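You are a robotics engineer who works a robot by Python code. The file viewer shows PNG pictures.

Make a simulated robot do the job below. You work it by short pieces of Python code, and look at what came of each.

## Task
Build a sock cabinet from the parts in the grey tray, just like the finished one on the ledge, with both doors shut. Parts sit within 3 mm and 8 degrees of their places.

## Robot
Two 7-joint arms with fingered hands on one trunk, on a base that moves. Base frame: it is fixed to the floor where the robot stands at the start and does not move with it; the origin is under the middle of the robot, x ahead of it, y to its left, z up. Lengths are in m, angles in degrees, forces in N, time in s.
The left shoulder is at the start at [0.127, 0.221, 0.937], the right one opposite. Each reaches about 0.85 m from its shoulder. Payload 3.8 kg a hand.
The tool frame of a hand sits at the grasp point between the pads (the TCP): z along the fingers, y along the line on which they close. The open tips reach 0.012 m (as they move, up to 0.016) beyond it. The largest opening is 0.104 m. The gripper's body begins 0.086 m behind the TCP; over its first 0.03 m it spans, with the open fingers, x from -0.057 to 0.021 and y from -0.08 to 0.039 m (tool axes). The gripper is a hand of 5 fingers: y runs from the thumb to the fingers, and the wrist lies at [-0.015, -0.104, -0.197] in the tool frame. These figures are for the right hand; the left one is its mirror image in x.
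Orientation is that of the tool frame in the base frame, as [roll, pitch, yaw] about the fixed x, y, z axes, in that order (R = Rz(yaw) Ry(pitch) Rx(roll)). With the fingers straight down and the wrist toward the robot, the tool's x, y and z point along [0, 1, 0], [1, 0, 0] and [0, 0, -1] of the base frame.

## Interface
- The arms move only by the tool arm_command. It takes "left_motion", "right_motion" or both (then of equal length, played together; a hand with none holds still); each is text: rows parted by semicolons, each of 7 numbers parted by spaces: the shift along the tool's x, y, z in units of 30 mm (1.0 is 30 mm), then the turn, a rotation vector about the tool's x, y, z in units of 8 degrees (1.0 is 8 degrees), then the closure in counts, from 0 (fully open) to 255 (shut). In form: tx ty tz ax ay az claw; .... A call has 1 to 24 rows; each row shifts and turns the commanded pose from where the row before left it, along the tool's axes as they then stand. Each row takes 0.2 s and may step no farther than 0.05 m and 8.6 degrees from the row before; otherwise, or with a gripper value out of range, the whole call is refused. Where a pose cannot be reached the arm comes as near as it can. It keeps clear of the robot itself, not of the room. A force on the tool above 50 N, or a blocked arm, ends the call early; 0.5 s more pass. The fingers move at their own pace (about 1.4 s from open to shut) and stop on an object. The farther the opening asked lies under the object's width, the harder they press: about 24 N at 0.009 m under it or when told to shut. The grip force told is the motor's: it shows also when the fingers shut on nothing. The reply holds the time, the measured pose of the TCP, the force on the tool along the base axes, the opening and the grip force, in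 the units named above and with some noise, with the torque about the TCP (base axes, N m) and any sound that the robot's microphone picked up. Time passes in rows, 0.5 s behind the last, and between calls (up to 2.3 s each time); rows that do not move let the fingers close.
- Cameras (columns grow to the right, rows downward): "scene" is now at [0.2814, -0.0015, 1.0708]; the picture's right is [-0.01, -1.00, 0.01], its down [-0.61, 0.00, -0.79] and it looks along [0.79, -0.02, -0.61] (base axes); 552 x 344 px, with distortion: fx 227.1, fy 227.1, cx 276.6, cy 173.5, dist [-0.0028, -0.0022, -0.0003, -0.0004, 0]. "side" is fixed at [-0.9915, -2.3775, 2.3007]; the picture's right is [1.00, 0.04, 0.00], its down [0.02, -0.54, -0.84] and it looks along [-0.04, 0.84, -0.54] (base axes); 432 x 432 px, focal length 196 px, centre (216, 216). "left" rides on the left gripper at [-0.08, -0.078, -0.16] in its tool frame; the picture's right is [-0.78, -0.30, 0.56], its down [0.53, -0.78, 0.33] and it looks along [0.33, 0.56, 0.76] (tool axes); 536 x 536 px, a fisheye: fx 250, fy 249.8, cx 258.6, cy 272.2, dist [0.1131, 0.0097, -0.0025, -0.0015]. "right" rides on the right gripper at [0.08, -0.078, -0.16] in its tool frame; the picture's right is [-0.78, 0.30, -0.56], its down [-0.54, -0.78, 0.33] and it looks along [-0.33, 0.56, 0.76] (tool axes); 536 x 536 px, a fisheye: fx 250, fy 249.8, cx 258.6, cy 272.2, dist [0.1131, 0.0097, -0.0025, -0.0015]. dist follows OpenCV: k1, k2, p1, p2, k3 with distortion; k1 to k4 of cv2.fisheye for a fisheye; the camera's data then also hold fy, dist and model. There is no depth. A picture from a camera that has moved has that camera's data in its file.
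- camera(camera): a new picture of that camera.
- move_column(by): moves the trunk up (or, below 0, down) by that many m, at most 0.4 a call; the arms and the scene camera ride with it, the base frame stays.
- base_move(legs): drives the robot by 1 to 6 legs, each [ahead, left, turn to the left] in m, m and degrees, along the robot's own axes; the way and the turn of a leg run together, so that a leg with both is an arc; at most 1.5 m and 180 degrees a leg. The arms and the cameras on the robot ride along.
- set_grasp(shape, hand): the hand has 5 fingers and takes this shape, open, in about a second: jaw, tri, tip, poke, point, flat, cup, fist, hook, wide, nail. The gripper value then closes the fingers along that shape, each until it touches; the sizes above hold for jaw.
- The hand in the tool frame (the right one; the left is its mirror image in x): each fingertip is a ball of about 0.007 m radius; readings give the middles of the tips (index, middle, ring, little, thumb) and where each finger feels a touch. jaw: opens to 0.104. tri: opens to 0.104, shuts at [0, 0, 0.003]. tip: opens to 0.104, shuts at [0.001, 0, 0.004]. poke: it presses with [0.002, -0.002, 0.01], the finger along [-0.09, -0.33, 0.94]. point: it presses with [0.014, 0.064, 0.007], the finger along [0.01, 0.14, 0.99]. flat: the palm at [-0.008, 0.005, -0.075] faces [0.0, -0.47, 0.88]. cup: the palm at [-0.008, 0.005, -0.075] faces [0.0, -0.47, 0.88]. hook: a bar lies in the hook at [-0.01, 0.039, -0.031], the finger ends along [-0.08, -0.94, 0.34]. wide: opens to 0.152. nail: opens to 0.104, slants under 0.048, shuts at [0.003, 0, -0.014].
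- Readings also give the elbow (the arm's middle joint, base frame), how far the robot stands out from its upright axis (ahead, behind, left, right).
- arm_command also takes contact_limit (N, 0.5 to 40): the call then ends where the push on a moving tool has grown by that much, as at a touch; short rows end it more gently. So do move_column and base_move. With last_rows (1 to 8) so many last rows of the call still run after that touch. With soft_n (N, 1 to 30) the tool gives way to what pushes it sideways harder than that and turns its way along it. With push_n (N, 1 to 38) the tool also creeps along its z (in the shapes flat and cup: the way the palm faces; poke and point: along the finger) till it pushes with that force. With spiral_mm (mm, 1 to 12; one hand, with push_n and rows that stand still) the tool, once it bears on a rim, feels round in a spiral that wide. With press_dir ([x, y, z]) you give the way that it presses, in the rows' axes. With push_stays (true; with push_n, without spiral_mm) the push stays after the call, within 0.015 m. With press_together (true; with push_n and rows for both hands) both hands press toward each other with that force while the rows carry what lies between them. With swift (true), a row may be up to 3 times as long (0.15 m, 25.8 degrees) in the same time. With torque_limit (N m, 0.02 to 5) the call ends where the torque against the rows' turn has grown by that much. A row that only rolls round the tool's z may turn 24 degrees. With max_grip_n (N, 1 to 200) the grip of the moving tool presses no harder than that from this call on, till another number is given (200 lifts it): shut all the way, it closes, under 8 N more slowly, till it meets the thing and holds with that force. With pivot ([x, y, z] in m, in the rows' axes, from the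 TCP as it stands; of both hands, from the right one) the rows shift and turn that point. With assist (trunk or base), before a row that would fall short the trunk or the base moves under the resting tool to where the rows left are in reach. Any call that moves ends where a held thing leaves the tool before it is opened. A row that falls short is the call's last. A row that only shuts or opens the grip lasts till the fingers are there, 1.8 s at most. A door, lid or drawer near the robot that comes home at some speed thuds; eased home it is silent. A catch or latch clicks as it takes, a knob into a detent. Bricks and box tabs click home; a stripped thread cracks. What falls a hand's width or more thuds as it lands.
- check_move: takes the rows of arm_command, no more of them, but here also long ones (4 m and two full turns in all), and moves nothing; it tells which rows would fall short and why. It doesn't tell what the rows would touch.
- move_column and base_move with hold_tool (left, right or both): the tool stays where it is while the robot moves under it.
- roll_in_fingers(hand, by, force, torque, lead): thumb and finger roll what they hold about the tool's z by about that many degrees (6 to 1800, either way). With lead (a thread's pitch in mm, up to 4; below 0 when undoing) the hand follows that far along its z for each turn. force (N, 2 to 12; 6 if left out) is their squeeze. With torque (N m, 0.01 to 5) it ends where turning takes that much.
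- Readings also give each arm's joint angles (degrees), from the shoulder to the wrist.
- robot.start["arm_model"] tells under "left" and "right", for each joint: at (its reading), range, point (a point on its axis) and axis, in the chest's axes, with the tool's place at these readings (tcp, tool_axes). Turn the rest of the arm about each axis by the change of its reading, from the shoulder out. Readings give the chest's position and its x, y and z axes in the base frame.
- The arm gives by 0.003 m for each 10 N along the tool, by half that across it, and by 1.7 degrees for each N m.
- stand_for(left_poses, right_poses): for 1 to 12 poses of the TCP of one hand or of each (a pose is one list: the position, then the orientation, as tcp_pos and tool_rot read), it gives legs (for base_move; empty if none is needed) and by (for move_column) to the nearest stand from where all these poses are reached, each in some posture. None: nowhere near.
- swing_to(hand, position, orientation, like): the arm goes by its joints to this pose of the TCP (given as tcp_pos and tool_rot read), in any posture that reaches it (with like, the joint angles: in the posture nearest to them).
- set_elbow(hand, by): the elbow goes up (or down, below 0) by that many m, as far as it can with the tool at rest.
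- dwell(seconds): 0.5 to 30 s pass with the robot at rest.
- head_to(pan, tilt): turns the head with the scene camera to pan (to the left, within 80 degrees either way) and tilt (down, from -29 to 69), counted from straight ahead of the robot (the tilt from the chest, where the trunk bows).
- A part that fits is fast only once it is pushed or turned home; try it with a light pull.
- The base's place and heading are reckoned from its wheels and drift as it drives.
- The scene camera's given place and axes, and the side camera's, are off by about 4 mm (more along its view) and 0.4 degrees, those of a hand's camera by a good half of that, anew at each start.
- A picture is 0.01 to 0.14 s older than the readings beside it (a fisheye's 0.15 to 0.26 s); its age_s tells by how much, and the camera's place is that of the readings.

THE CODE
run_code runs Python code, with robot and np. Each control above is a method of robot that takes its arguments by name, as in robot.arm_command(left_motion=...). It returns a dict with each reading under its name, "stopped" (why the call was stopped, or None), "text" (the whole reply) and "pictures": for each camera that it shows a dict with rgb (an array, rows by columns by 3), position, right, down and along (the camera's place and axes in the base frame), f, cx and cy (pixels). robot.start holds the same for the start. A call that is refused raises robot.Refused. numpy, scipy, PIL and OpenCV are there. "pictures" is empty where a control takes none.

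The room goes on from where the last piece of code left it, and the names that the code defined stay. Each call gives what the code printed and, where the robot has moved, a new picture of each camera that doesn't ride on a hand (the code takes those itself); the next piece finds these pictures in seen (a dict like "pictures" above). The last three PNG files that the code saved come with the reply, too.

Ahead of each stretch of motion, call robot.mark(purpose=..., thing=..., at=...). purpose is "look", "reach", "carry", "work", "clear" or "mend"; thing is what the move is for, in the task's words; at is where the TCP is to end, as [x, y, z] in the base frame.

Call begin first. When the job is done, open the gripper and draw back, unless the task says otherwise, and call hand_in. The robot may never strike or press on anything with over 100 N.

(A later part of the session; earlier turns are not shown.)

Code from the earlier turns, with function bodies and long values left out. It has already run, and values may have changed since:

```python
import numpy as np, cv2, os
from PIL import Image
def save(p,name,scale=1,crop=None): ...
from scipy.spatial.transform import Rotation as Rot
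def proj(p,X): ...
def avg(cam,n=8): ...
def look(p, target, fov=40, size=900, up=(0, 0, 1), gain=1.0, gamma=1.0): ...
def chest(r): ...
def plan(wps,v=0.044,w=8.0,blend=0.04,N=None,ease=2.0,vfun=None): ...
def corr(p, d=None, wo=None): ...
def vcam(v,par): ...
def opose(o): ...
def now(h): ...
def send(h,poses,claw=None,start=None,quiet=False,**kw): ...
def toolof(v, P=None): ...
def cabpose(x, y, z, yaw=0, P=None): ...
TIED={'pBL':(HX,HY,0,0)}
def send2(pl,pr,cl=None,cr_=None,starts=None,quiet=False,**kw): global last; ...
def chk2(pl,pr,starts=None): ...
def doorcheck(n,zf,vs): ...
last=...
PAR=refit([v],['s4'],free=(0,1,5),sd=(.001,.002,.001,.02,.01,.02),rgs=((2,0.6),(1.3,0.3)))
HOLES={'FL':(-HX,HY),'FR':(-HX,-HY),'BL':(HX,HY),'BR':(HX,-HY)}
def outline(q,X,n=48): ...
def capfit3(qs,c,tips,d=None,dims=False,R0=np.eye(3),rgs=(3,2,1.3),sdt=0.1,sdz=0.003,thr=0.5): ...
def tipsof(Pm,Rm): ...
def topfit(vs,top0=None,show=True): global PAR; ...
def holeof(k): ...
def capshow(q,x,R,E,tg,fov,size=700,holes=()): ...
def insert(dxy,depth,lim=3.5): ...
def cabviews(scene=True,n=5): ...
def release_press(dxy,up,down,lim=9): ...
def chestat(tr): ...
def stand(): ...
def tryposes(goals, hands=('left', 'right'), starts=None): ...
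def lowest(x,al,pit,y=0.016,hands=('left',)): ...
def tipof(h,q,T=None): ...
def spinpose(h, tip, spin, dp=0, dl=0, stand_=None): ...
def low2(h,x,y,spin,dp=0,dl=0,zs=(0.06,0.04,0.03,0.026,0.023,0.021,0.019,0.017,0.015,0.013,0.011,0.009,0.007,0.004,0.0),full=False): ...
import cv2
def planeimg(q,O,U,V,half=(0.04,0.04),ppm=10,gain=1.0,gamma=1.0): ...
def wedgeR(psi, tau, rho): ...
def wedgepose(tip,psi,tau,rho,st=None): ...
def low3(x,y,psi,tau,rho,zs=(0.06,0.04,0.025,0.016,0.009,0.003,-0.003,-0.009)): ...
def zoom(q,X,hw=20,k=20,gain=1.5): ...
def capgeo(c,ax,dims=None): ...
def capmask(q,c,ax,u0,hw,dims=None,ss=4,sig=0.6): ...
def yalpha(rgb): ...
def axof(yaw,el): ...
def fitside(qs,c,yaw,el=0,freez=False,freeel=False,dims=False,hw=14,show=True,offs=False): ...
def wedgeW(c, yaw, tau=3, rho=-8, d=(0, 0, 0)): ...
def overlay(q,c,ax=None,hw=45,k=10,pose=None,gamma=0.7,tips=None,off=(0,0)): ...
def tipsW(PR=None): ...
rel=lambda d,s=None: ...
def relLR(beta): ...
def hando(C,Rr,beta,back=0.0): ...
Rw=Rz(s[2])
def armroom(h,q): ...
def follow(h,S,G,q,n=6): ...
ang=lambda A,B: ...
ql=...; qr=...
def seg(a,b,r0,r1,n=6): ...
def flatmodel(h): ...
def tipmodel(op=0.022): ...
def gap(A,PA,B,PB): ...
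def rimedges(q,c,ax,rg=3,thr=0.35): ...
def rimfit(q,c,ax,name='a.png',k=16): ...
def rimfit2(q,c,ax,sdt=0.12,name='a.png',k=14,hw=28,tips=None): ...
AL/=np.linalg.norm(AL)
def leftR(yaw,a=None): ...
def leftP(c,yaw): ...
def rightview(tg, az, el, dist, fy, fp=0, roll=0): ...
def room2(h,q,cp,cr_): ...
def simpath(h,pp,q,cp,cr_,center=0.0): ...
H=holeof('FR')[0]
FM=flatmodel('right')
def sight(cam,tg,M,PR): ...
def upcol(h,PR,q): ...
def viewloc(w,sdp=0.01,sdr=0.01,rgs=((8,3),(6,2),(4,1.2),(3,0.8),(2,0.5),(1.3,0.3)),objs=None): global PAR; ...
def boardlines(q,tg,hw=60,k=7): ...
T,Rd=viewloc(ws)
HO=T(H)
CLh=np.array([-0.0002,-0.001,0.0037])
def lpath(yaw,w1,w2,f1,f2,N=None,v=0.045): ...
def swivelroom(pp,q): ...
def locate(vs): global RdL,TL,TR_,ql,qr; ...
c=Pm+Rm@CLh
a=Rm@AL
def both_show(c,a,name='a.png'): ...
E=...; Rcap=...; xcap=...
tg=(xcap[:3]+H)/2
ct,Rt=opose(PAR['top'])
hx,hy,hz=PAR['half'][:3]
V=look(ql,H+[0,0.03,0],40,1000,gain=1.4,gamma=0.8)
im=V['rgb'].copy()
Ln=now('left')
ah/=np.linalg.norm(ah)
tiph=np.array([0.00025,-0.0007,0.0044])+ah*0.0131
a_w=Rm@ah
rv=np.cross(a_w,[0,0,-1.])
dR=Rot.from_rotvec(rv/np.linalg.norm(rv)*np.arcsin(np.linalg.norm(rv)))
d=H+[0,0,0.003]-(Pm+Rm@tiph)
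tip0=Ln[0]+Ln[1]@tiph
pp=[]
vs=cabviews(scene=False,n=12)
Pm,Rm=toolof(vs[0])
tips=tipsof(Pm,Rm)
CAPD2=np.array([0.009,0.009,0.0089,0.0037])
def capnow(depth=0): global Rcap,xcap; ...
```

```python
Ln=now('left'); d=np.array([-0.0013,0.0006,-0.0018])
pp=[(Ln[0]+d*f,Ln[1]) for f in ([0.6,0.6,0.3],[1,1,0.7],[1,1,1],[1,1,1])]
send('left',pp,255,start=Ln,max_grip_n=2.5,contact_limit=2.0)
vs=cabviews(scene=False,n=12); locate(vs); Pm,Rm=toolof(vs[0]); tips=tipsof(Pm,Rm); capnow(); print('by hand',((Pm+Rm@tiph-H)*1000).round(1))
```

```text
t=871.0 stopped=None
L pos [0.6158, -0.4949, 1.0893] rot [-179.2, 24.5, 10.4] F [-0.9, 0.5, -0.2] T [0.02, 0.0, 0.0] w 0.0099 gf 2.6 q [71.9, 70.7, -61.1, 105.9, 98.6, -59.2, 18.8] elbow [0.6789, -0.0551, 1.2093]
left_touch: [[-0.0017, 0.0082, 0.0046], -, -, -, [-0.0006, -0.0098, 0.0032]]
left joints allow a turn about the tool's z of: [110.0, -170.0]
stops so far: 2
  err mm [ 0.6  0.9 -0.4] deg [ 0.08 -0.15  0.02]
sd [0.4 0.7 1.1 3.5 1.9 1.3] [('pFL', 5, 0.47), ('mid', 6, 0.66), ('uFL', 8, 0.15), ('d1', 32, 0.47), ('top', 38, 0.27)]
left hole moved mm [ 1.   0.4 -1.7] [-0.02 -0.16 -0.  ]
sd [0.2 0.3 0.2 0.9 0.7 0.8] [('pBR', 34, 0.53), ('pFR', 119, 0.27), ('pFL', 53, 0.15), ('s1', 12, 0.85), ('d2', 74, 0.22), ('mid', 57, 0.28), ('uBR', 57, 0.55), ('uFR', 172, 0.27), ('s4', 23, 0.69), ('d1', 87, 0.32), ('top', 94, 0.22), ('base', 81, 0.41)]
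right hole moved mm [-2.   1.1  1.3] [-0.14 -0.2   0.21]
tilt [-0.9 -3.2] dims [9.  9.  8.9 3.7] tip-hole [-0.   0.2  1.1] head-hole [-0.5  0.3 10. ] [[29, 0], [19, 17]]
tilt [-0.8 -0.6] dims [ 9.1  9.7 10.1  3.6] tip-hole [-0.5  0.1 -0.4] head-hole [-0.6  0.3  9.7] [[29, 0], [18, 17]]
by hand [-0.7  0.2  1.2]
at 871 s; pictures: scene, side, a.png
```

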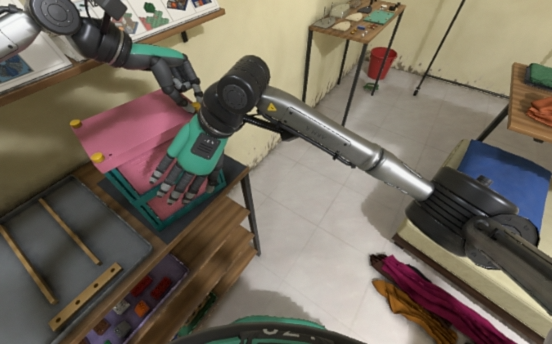

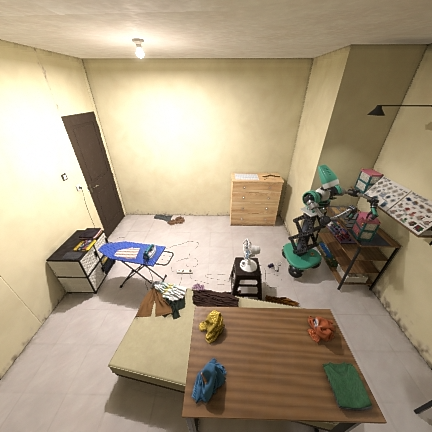

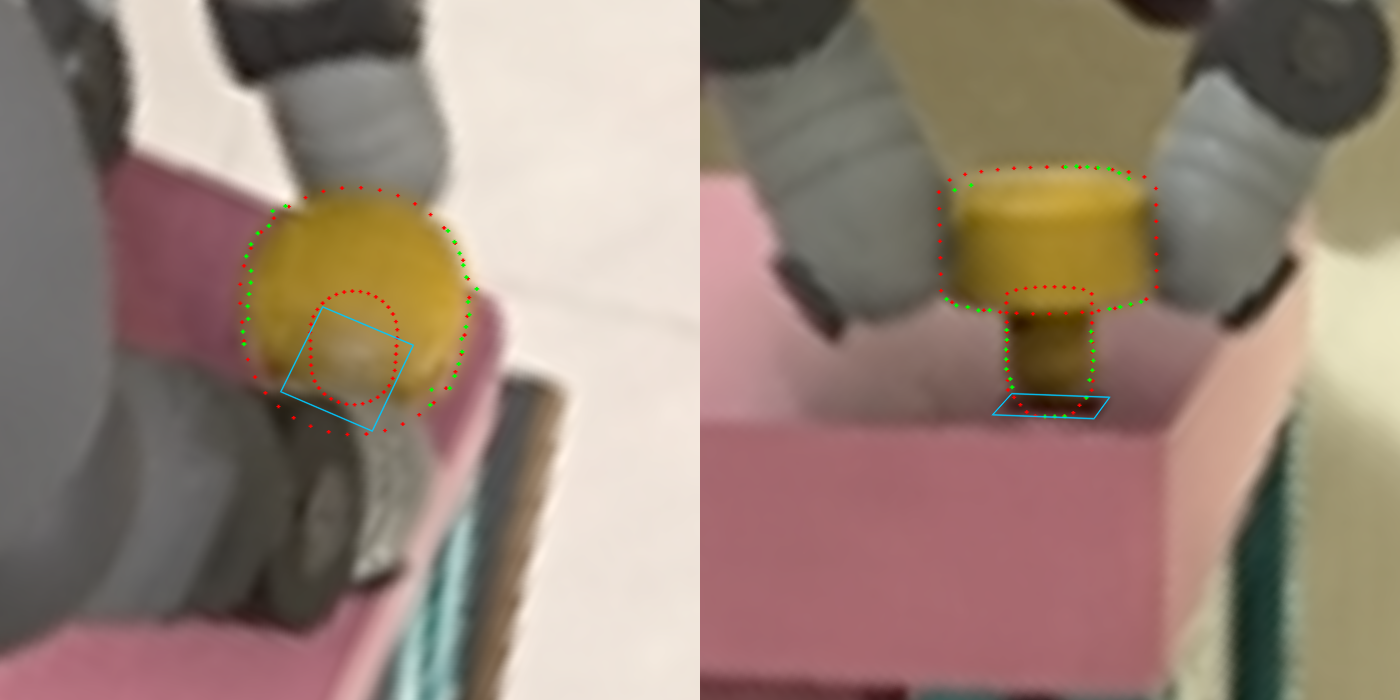

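```python
robot.mark(purpose='carry',thing='last cap, into the front right hole',at=[0.6158,-0.4949,1.082])
insert([0.0002,0.0],0.0075,lim=2.0)
vs=cabviews(scene=False,n=12); locate(vs); Pm,Rm=toolof(vs[0]); tips=tipsof(Pm,Rm); capnow(); print('by hand',((Pm+Rm@tiph-H)*1000).round(1)); print(last['left_fingertips'])
```

```text
t=872.9 stopped=stopped in row 7 (left hand): the force on the tool changed by as much as was asked; the commanded pose now lies on the row's line, as far along as the tool got
L pos [0.6166, -0.4947, 1.0839] rot [-179.2, 24.5, 10.4] F [0.2, 0.4, 1.0] T [0.01, -0.02, -0.03] w 0.0098 gf 2.9 q [71.4, 70.7, -61.3, 105.8, 98.5, -58.7, 18.5] elbow [0.6797, -0.0518, 1.2079]
left_touch: [[-0.0012, 0.0081, 0.0046], -, -, -, [0.0007, -0.0118, 0.0059]]
left joints allow a turn about the tool's z of: [110.0, -170.0]
stops so far: 2
stopped in row 7 (left hand): the force on the tool changed by as much as was asked; the commanded pose now lies on the row's line, as far along as the tool got
  err mm [1.1 1.  1.8] deg [ 0.05 -0.13 -0.03]
sd [0.4 0.7 1.1 3.6 1.9 1.3] [('mid', 4, 0.89), ('uFL', 8, 0.21), ('d1', 30, 0.25), ('top', 33, 0.21)]
left hole moved mm [ 1.   0.5 -1.7] [ 0.    0.   -0.07]
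sd [0.2 0.3 0.2 0.8 0.7 0.8] [('pBR', 39, 0.48), ('pFR', 113, 0.26), ('pFL', 54, 0.17), ('s1', 12, 0.85), ('d2', 74, 0.2), ('mid', 57, 0.24), ('uBR', 54, 0.51), ('uFR', 168, 0.27), ('s4', 23, 0.68), ('d1', 88, 0.33), ('top', 97, 0.25), ('base', 80, 0.4)]
right hole moved mm [-1.9  1.1  1.4] [-0.14 -0.16  0.23]
tilt [-1.4  3.4] dims [9.  9.  8.9 3.7] tip-hole [-1.2 -0.  -4.3] head-hole [-0.7  0.2  4.6] [[28, 0], [28, 1]]
tilt [-0.9  1.9] dims [8.8 8.6 8.9 3.3] tip-hole [-0.9 -0.2 -4.1] head-hole [-0.6 -0.   4.8] [[30, 0], [27, 1]]
by hand [ 0.1  0.3 -4.2]
[[-0.001, 0.0133, 0.005], [0.0089, -0.0049, -0.0515], [0.0249, -0.0073, -0.0597], [0.0361, -0.0069, -0.0658], [-0.0012, -0.0158, 0.0036]]
at 873 s; pictures: scene, side, a.png
```

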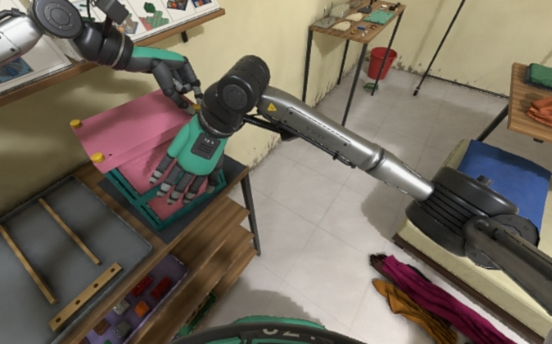

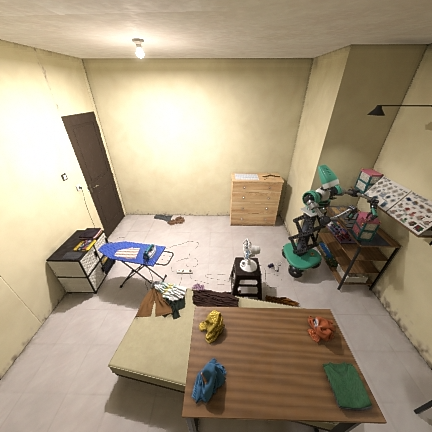

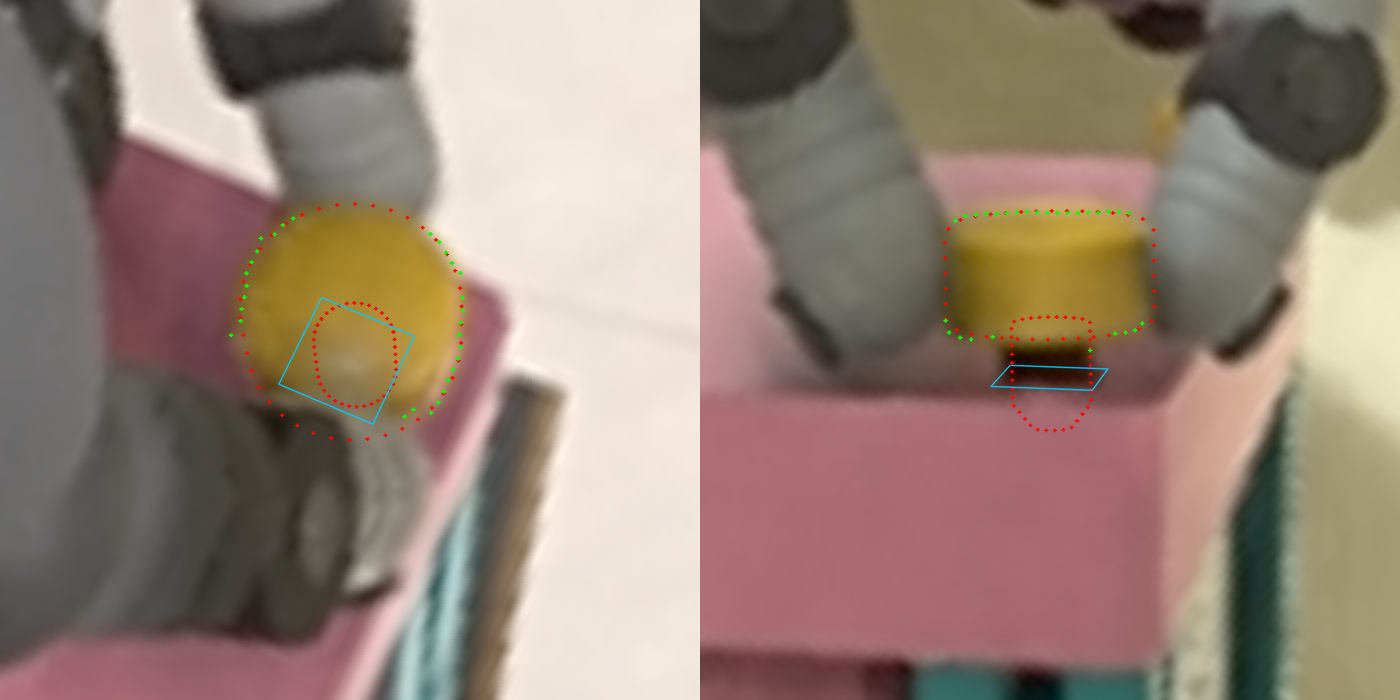

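```python
robot.mark(purpose='work',thing='last cap, press home',at=[0.6163,-0.4949,1.089])
release_press([-0.0003,0.0],0.014,0.011)
vs=cabviews(scene=False,n=10); locate(vs)
V=look(qr,H+[0,0,0.006],16,800,gain=1.4,gamma=0.8); im=V['rgb']
for G in capgeo(H+[0,0,0.0044],[0,0,-1])[:1]:
    for u in outline(V,G,50)[0]: cv2.circle(im,tuple((u*16).astype(int)),18,(255,0,0),-1,cv2.LINE_AA,4)
save(im,'a.png')
```

```text
t=879.2 stopped=None
L pos [0.6162, -0.4963, 1.0904] rot [-179.3, 24.7, 10.4] F [-0.3, 0.1, 5.4] T [0.03, 0.0, -0.02] w 0.0026 gf 0.1 q [71.4, 70.7, -60.6, 105.9, 98.6, -59.2, 18.7] elbow [0.6765, -0.0528, 1.2102]
left_touch: [[0.0012, 0.0057, 0.0091], -, -, -, [0.0026, -0.0067, 0.0089]]
left joints allow a turn about the tool's z of: [110.0, -170.0]
heard: snap
stops so far: 2
  err mm [ 0.9 -0.7  2.8] deg [-0.08  0.05 -0.01]
[[-0.0008, 0.0098, 0.0044], [0.009, -0.0048, -0.0473], [0.0249, -0.007, -0.0558], [0.037, -0.0085, -0.0619], [-0.0001, -0.0099, 0.0034]]
sd [0.4 0.7 1.1 3.6 2.  1.2] [('mid', 4, 0.8), ('uFL', 7, 0.18), ('d1', 31, 0.25), ('top', 38, 0.13)]
left hole moved mm [ 0.9 -1.   0.1] [-0.01  0.14 -0.01]
sd [0.3 0.3 0.2 0.9 0.8 0.8] [('pBR', 32, 0.59), ('pFR', 112, 0.28), ('pFL', 54, 0.11), ('s1', 12, 0.61), ('d2', 68, 0.26), ('mid', 53, 0.27), ('uBR', 31, 0.87), ('uFR', 165, 0.3), ('s4', 23, 0.3), ('d1', 85, 0.31), ('top', 99, 0.25), ('base', 78, 0.3)]
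right hole moved mm [-2.5  1.1  1.3] [-0.12 -0.17  0.03]
at 879 s; pictures: scene, side, a.png
```

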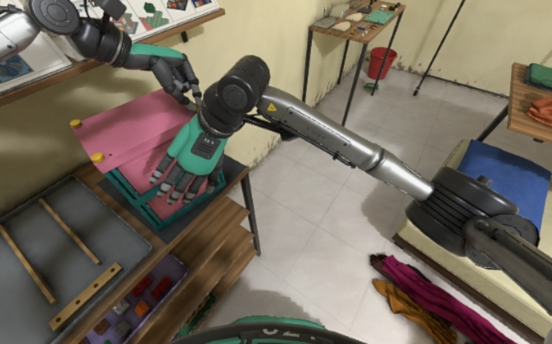

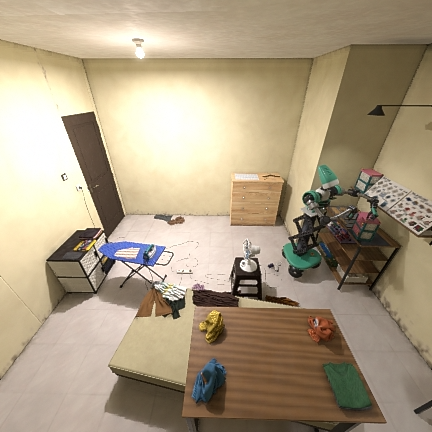

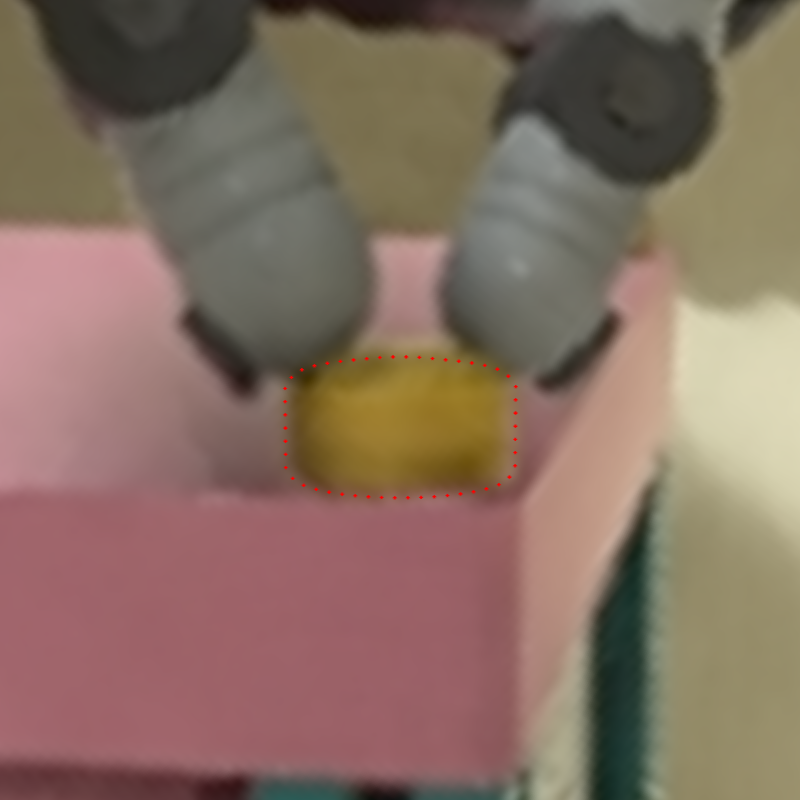

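```python
SL,SR=now('left'),now('right'); qL,qR=np.array(last['left_joint angles']),np.array(last['right_joint angles']); cp,cr_=chest(last)
pl=[(SL[0]+[0,0,z],SL[1]) for z in (0.001,0.002,0.003,0.004,0.006,0.010,0.017)]; cl=[205,185,180,180,180,180,180]
Lend=(np.array([0.47,-0.52,1.175]),SL[1]); Rend=(SR[0]+Rw@[0.02,-0.19,-0.01],SR[1])
a=plan([pl[-1],(pl[-1][0]+[-0.01,0,0.05],SL[1]),Lend],v=0.03,blend=0.04,ease=1.5); pl+=a; cl+=list(np.linspace(160,60,len(a)))
pr=plan([SR,Rend],N=len(pl),ease=3.0)
simpath('left',pl,qL,cp,cr_); simpath('right',pr,qR,cp,cr_); print(len(pl),min(gap(tipmodel(0.04),x,FM,y)[0] for x,y in zip(pl,pr)))
t=chk2(pl,pr,(SL,SR)); print(t)
if t.startswith('every'):
    robot.mark(purpose='clear',thing='sock cabinet',at=[float(x) for x in Lend[0]])
    send2(pl,pr,cl=cl,cr_=0,starts=(SL,SR))
    vs=cabviews(scene=True,n=10)
    for w,n in zip(vs,'abc'): save(w['p']['rgb'],n+'.png')
```

```text
left err 0.0000 margin 26 [ 84.  57. -61. 118.  88. -70.  50.] elbow [ 0.68 -0.13  1.23] cab 15 (0), ledge 103 (0), poster 110 (0), model 132 (0)
right err 0.0000 margin 27 [  50.   37.  -49.  117. -102.   78.   59.] elbow [-0.03 -0.56  1.08] self 37 (0), cab 53 (0), table 166 (0), ledge 293 (0)
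15 76.3
every row is in reach
t=883.5 stopped=None
L pos [0.4688, -0.5188, 1.1742] rot [-179.0, 24.6, 10.5] F [0.3, -0.8, -0.5] T [-0.02, -0.02, 0.01] w 0.0765 gf 0.1 q [84.1, 57.1, -60.3, 118.8, 87.6, -69.7, 49.8] elbow [0.6772, -0.1237, 1.2265]
R pos [0.4073, -0.5475, 1.0229] rot [-136.0, 37.9, -142.4] F [-0.2, 0.0, 0.4] T [0.0, 0.0, -0.01] w 0.0961 gf 0.0 q [50.3, 37.2, -49.4, 117.0, -101.4, 77.6, 58.8] elbow [-0.0343, -0.5565, 1.0874]
left joints allow a turn about the tool's z of: [180.0, -160.0]
right joints allow a turn about the tool's z of: [140.0, -170.0]
stops so far: 2
   left err mm [-1.2  1.2 -0.8] deg [ 0.21  0.04 -0.04]
   right err mm [ 0.9 -1.8 -1. ] deg [-0.06 -0.11  0.07]
at 883 s; pictures: scene, side, a.png, b.png, c.png
```

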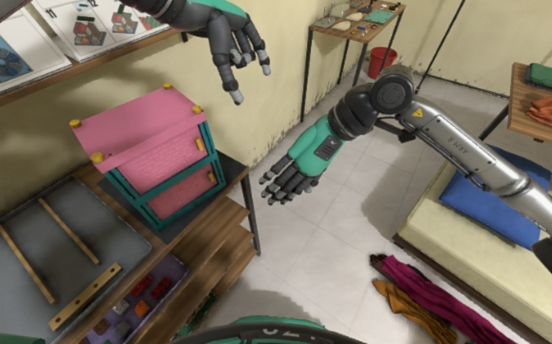

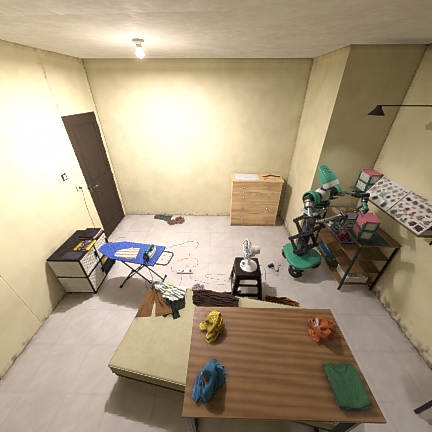

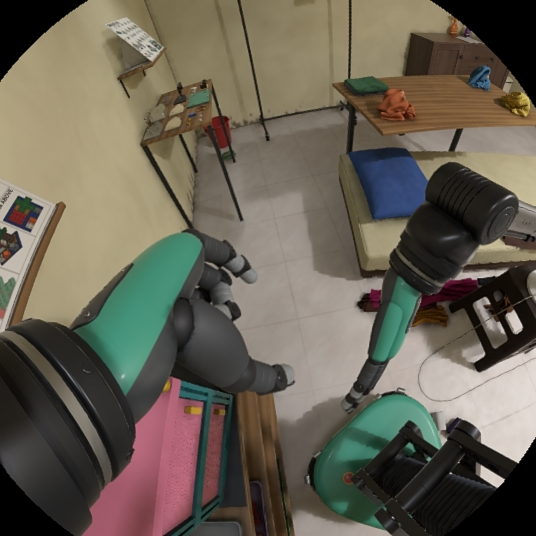

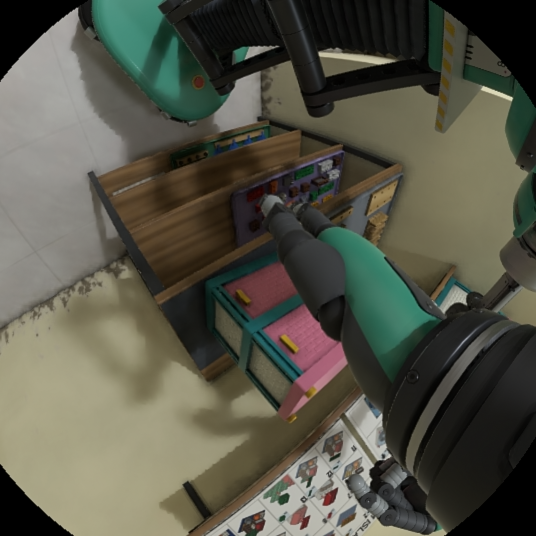

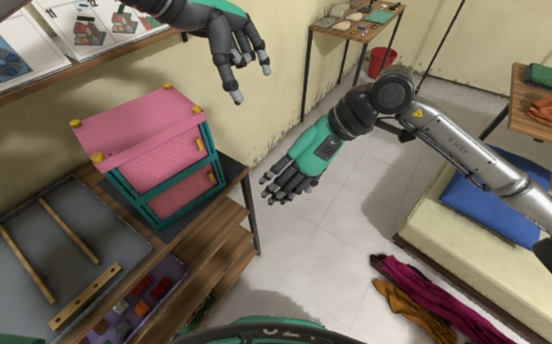

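```python
for w in vs:
    p=dict(w['p']); p['position']=Rd.T@(np.array(p['position'])-HO)+H
    for k in('right','down','along'): p[k]=Rd.T@np.array(p[k])
    w['p']=p
KEEP={k:np.copy(v) for k,v in PAR.items()}
topfit(vs)
print(TIED['d1'],TIED['d2'])
for n in ('d1','d2'):
    try: doorcheck(n,[t for t in (0.0,) ][0] if False else (cabpose(0,0,0)[1].T@(opose(PAR[n])[0]-cabpose(0,0,0)[0]))[2],vs)
    except Exception as e: print(n,e)
ims=[]
for w,fov in ((vs[2],42),(vs[1],52)):
    q=vcam(w,PAR); V=look(q,cabpose(0,0,0.13)[0],fov,800,gain=1.3,gamma=0.85); im=V['rgb']
    for k in HOLES:
        for u in outline(V,capgeo(holeof(k)[0]+[0,0,0.0044],[0,0,-1])[0],24)[0]: cv2.circle(im,tuple((u*16).astype(int)),16,(0,0,255),-1,cv2.LINE_AA,4)
    ims.append(im)
save(np.hstack(ims),'a.png')
```

```text
top off mm [0.4 0.1 0.8] rot [ 0.09  0.03 -0.11] sd [0.5 0.4 0.4 3.5 2.7 2.1]
mid off mm [0.6 0.6 0. ] -0.19
FL gap 1.0 hole-peg (cab axes) [ 1.4 -0.1] peg off [-0.8  0.3] sd [0.46 0.78]
FR gap 0.7 hole-peg (cab axes) [1.2 0.4] peg off [-0.9 -0.1] sd [0.34 0.64]
BL gap 0.9 hole-peg (cab axes) [ 0.6 -0. ] peg off [0. 0.] sd [3. 3.]
BR gap 0.6 hole-peg (cab axes) [ 0.2 -0. ] peg off [0. 0.] sd [3. 3.]
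  view left [-1.2  2.4 -0.2 -0.5 -0.7  0.8] [('base', 39, 0.27), ('pFL', 14, 0.14), ('mid', 49, 0.08), ('top', 47, 0.18), ('uFR', 62, 0.2), ('uFL', 14, 0.13)]
  view right [2.1 1.8 0.8 1.  0.1 0.6] [('base', 46, 0.13), ('pBR', 8, 0.44), ('pFR', 79, 0.22), ('mid', 31, 0.13), ('top', 87, 0.15), ('uFR', 121, 0.27)]
  view scene [ 0.6 -0.1 -1.1 -0.  -0.4  0.8] [('base', 41, 0.29), ('pFR', 46, 0.21), ('pFL', 46, 0.26), ('mid', 58, 0.1), ('top', 114, 0.09), ('uFR', 56, 0.14), ('uFL', 92, 0.16)]
(-0.066, 0, 0.1223, 0) (-0.066, 0, 0.0005, 0)
t_d [ 0.6307 -0.3933  0.9516] [-10.33   0.     0.18] moved mm [-0.1 -0.   0. ] sd [0.18 0.2  0.  ] [(45, 0.1), (39, 0.25), (43, 0.11)]
door off mm [-0.1 -0.1  0. ] rot [ 0.    0.18 -0.16]
t_d [ 0.632  -0.3928  0.8298] [-10.11   0.    -0.73] moved mm [1.2 0.4 0. ] sd [0.22 0.41 0.  ] [(35, 0.1), (20, 0.18), (29, 0.09)]
door off mm [1.1 0.6 0. ] rot [ 0.   -0.73  0.07]
at 883 s; pictures: a.png
```

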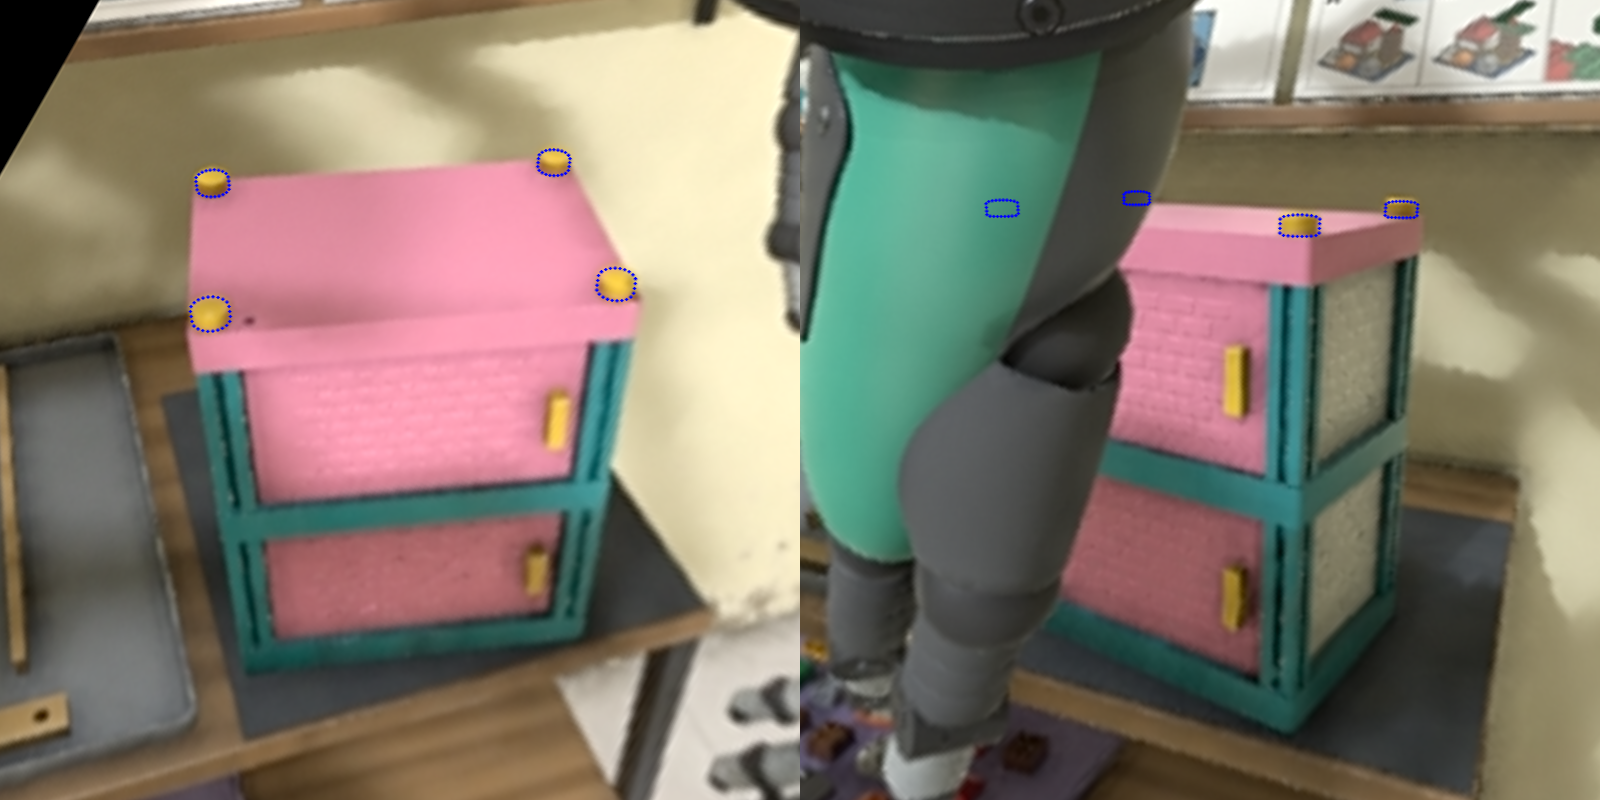

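```python
s0=robot.start['pictures']['side']['rgb']; s1=avg('side',8)['rgb']
crop=(215,160,432,320); A=np.asarray(Image.fromarray(s0.astype(np.uint8)).crop(crop).resize((868,640),Image.LANCZOS)); B=np.asarray(Image.fromarray(s1.astype(np.uint8)).crop(crop).resize((868,640),Image.LANCZOS))
save(np.hstack([A,B]),'a.png')
q=vcam(vs[1],PAR); save(look(q,[0.75,0.05,0.82],45,800,gain=1.4,gamma=0.85)['rgb'],'b.png')
```

```text
at 883 s; pictures: a.png, b.png
```

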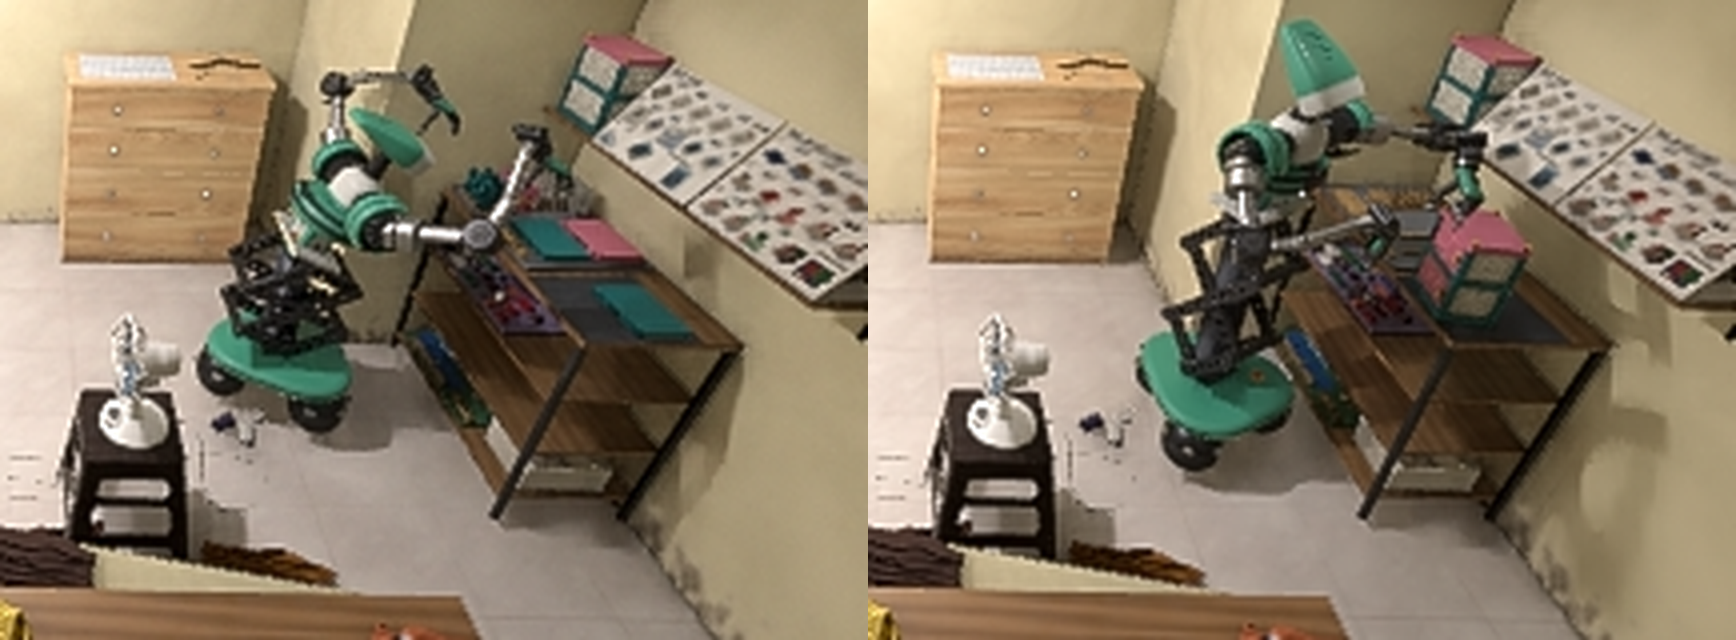

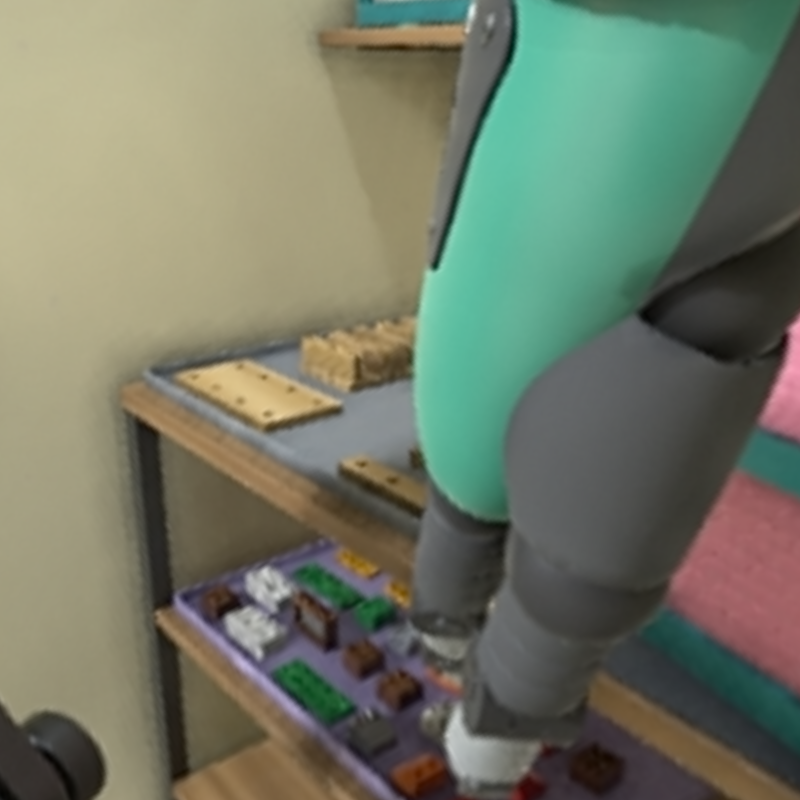

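Request:
hand_in()

```text
Handed in.
```

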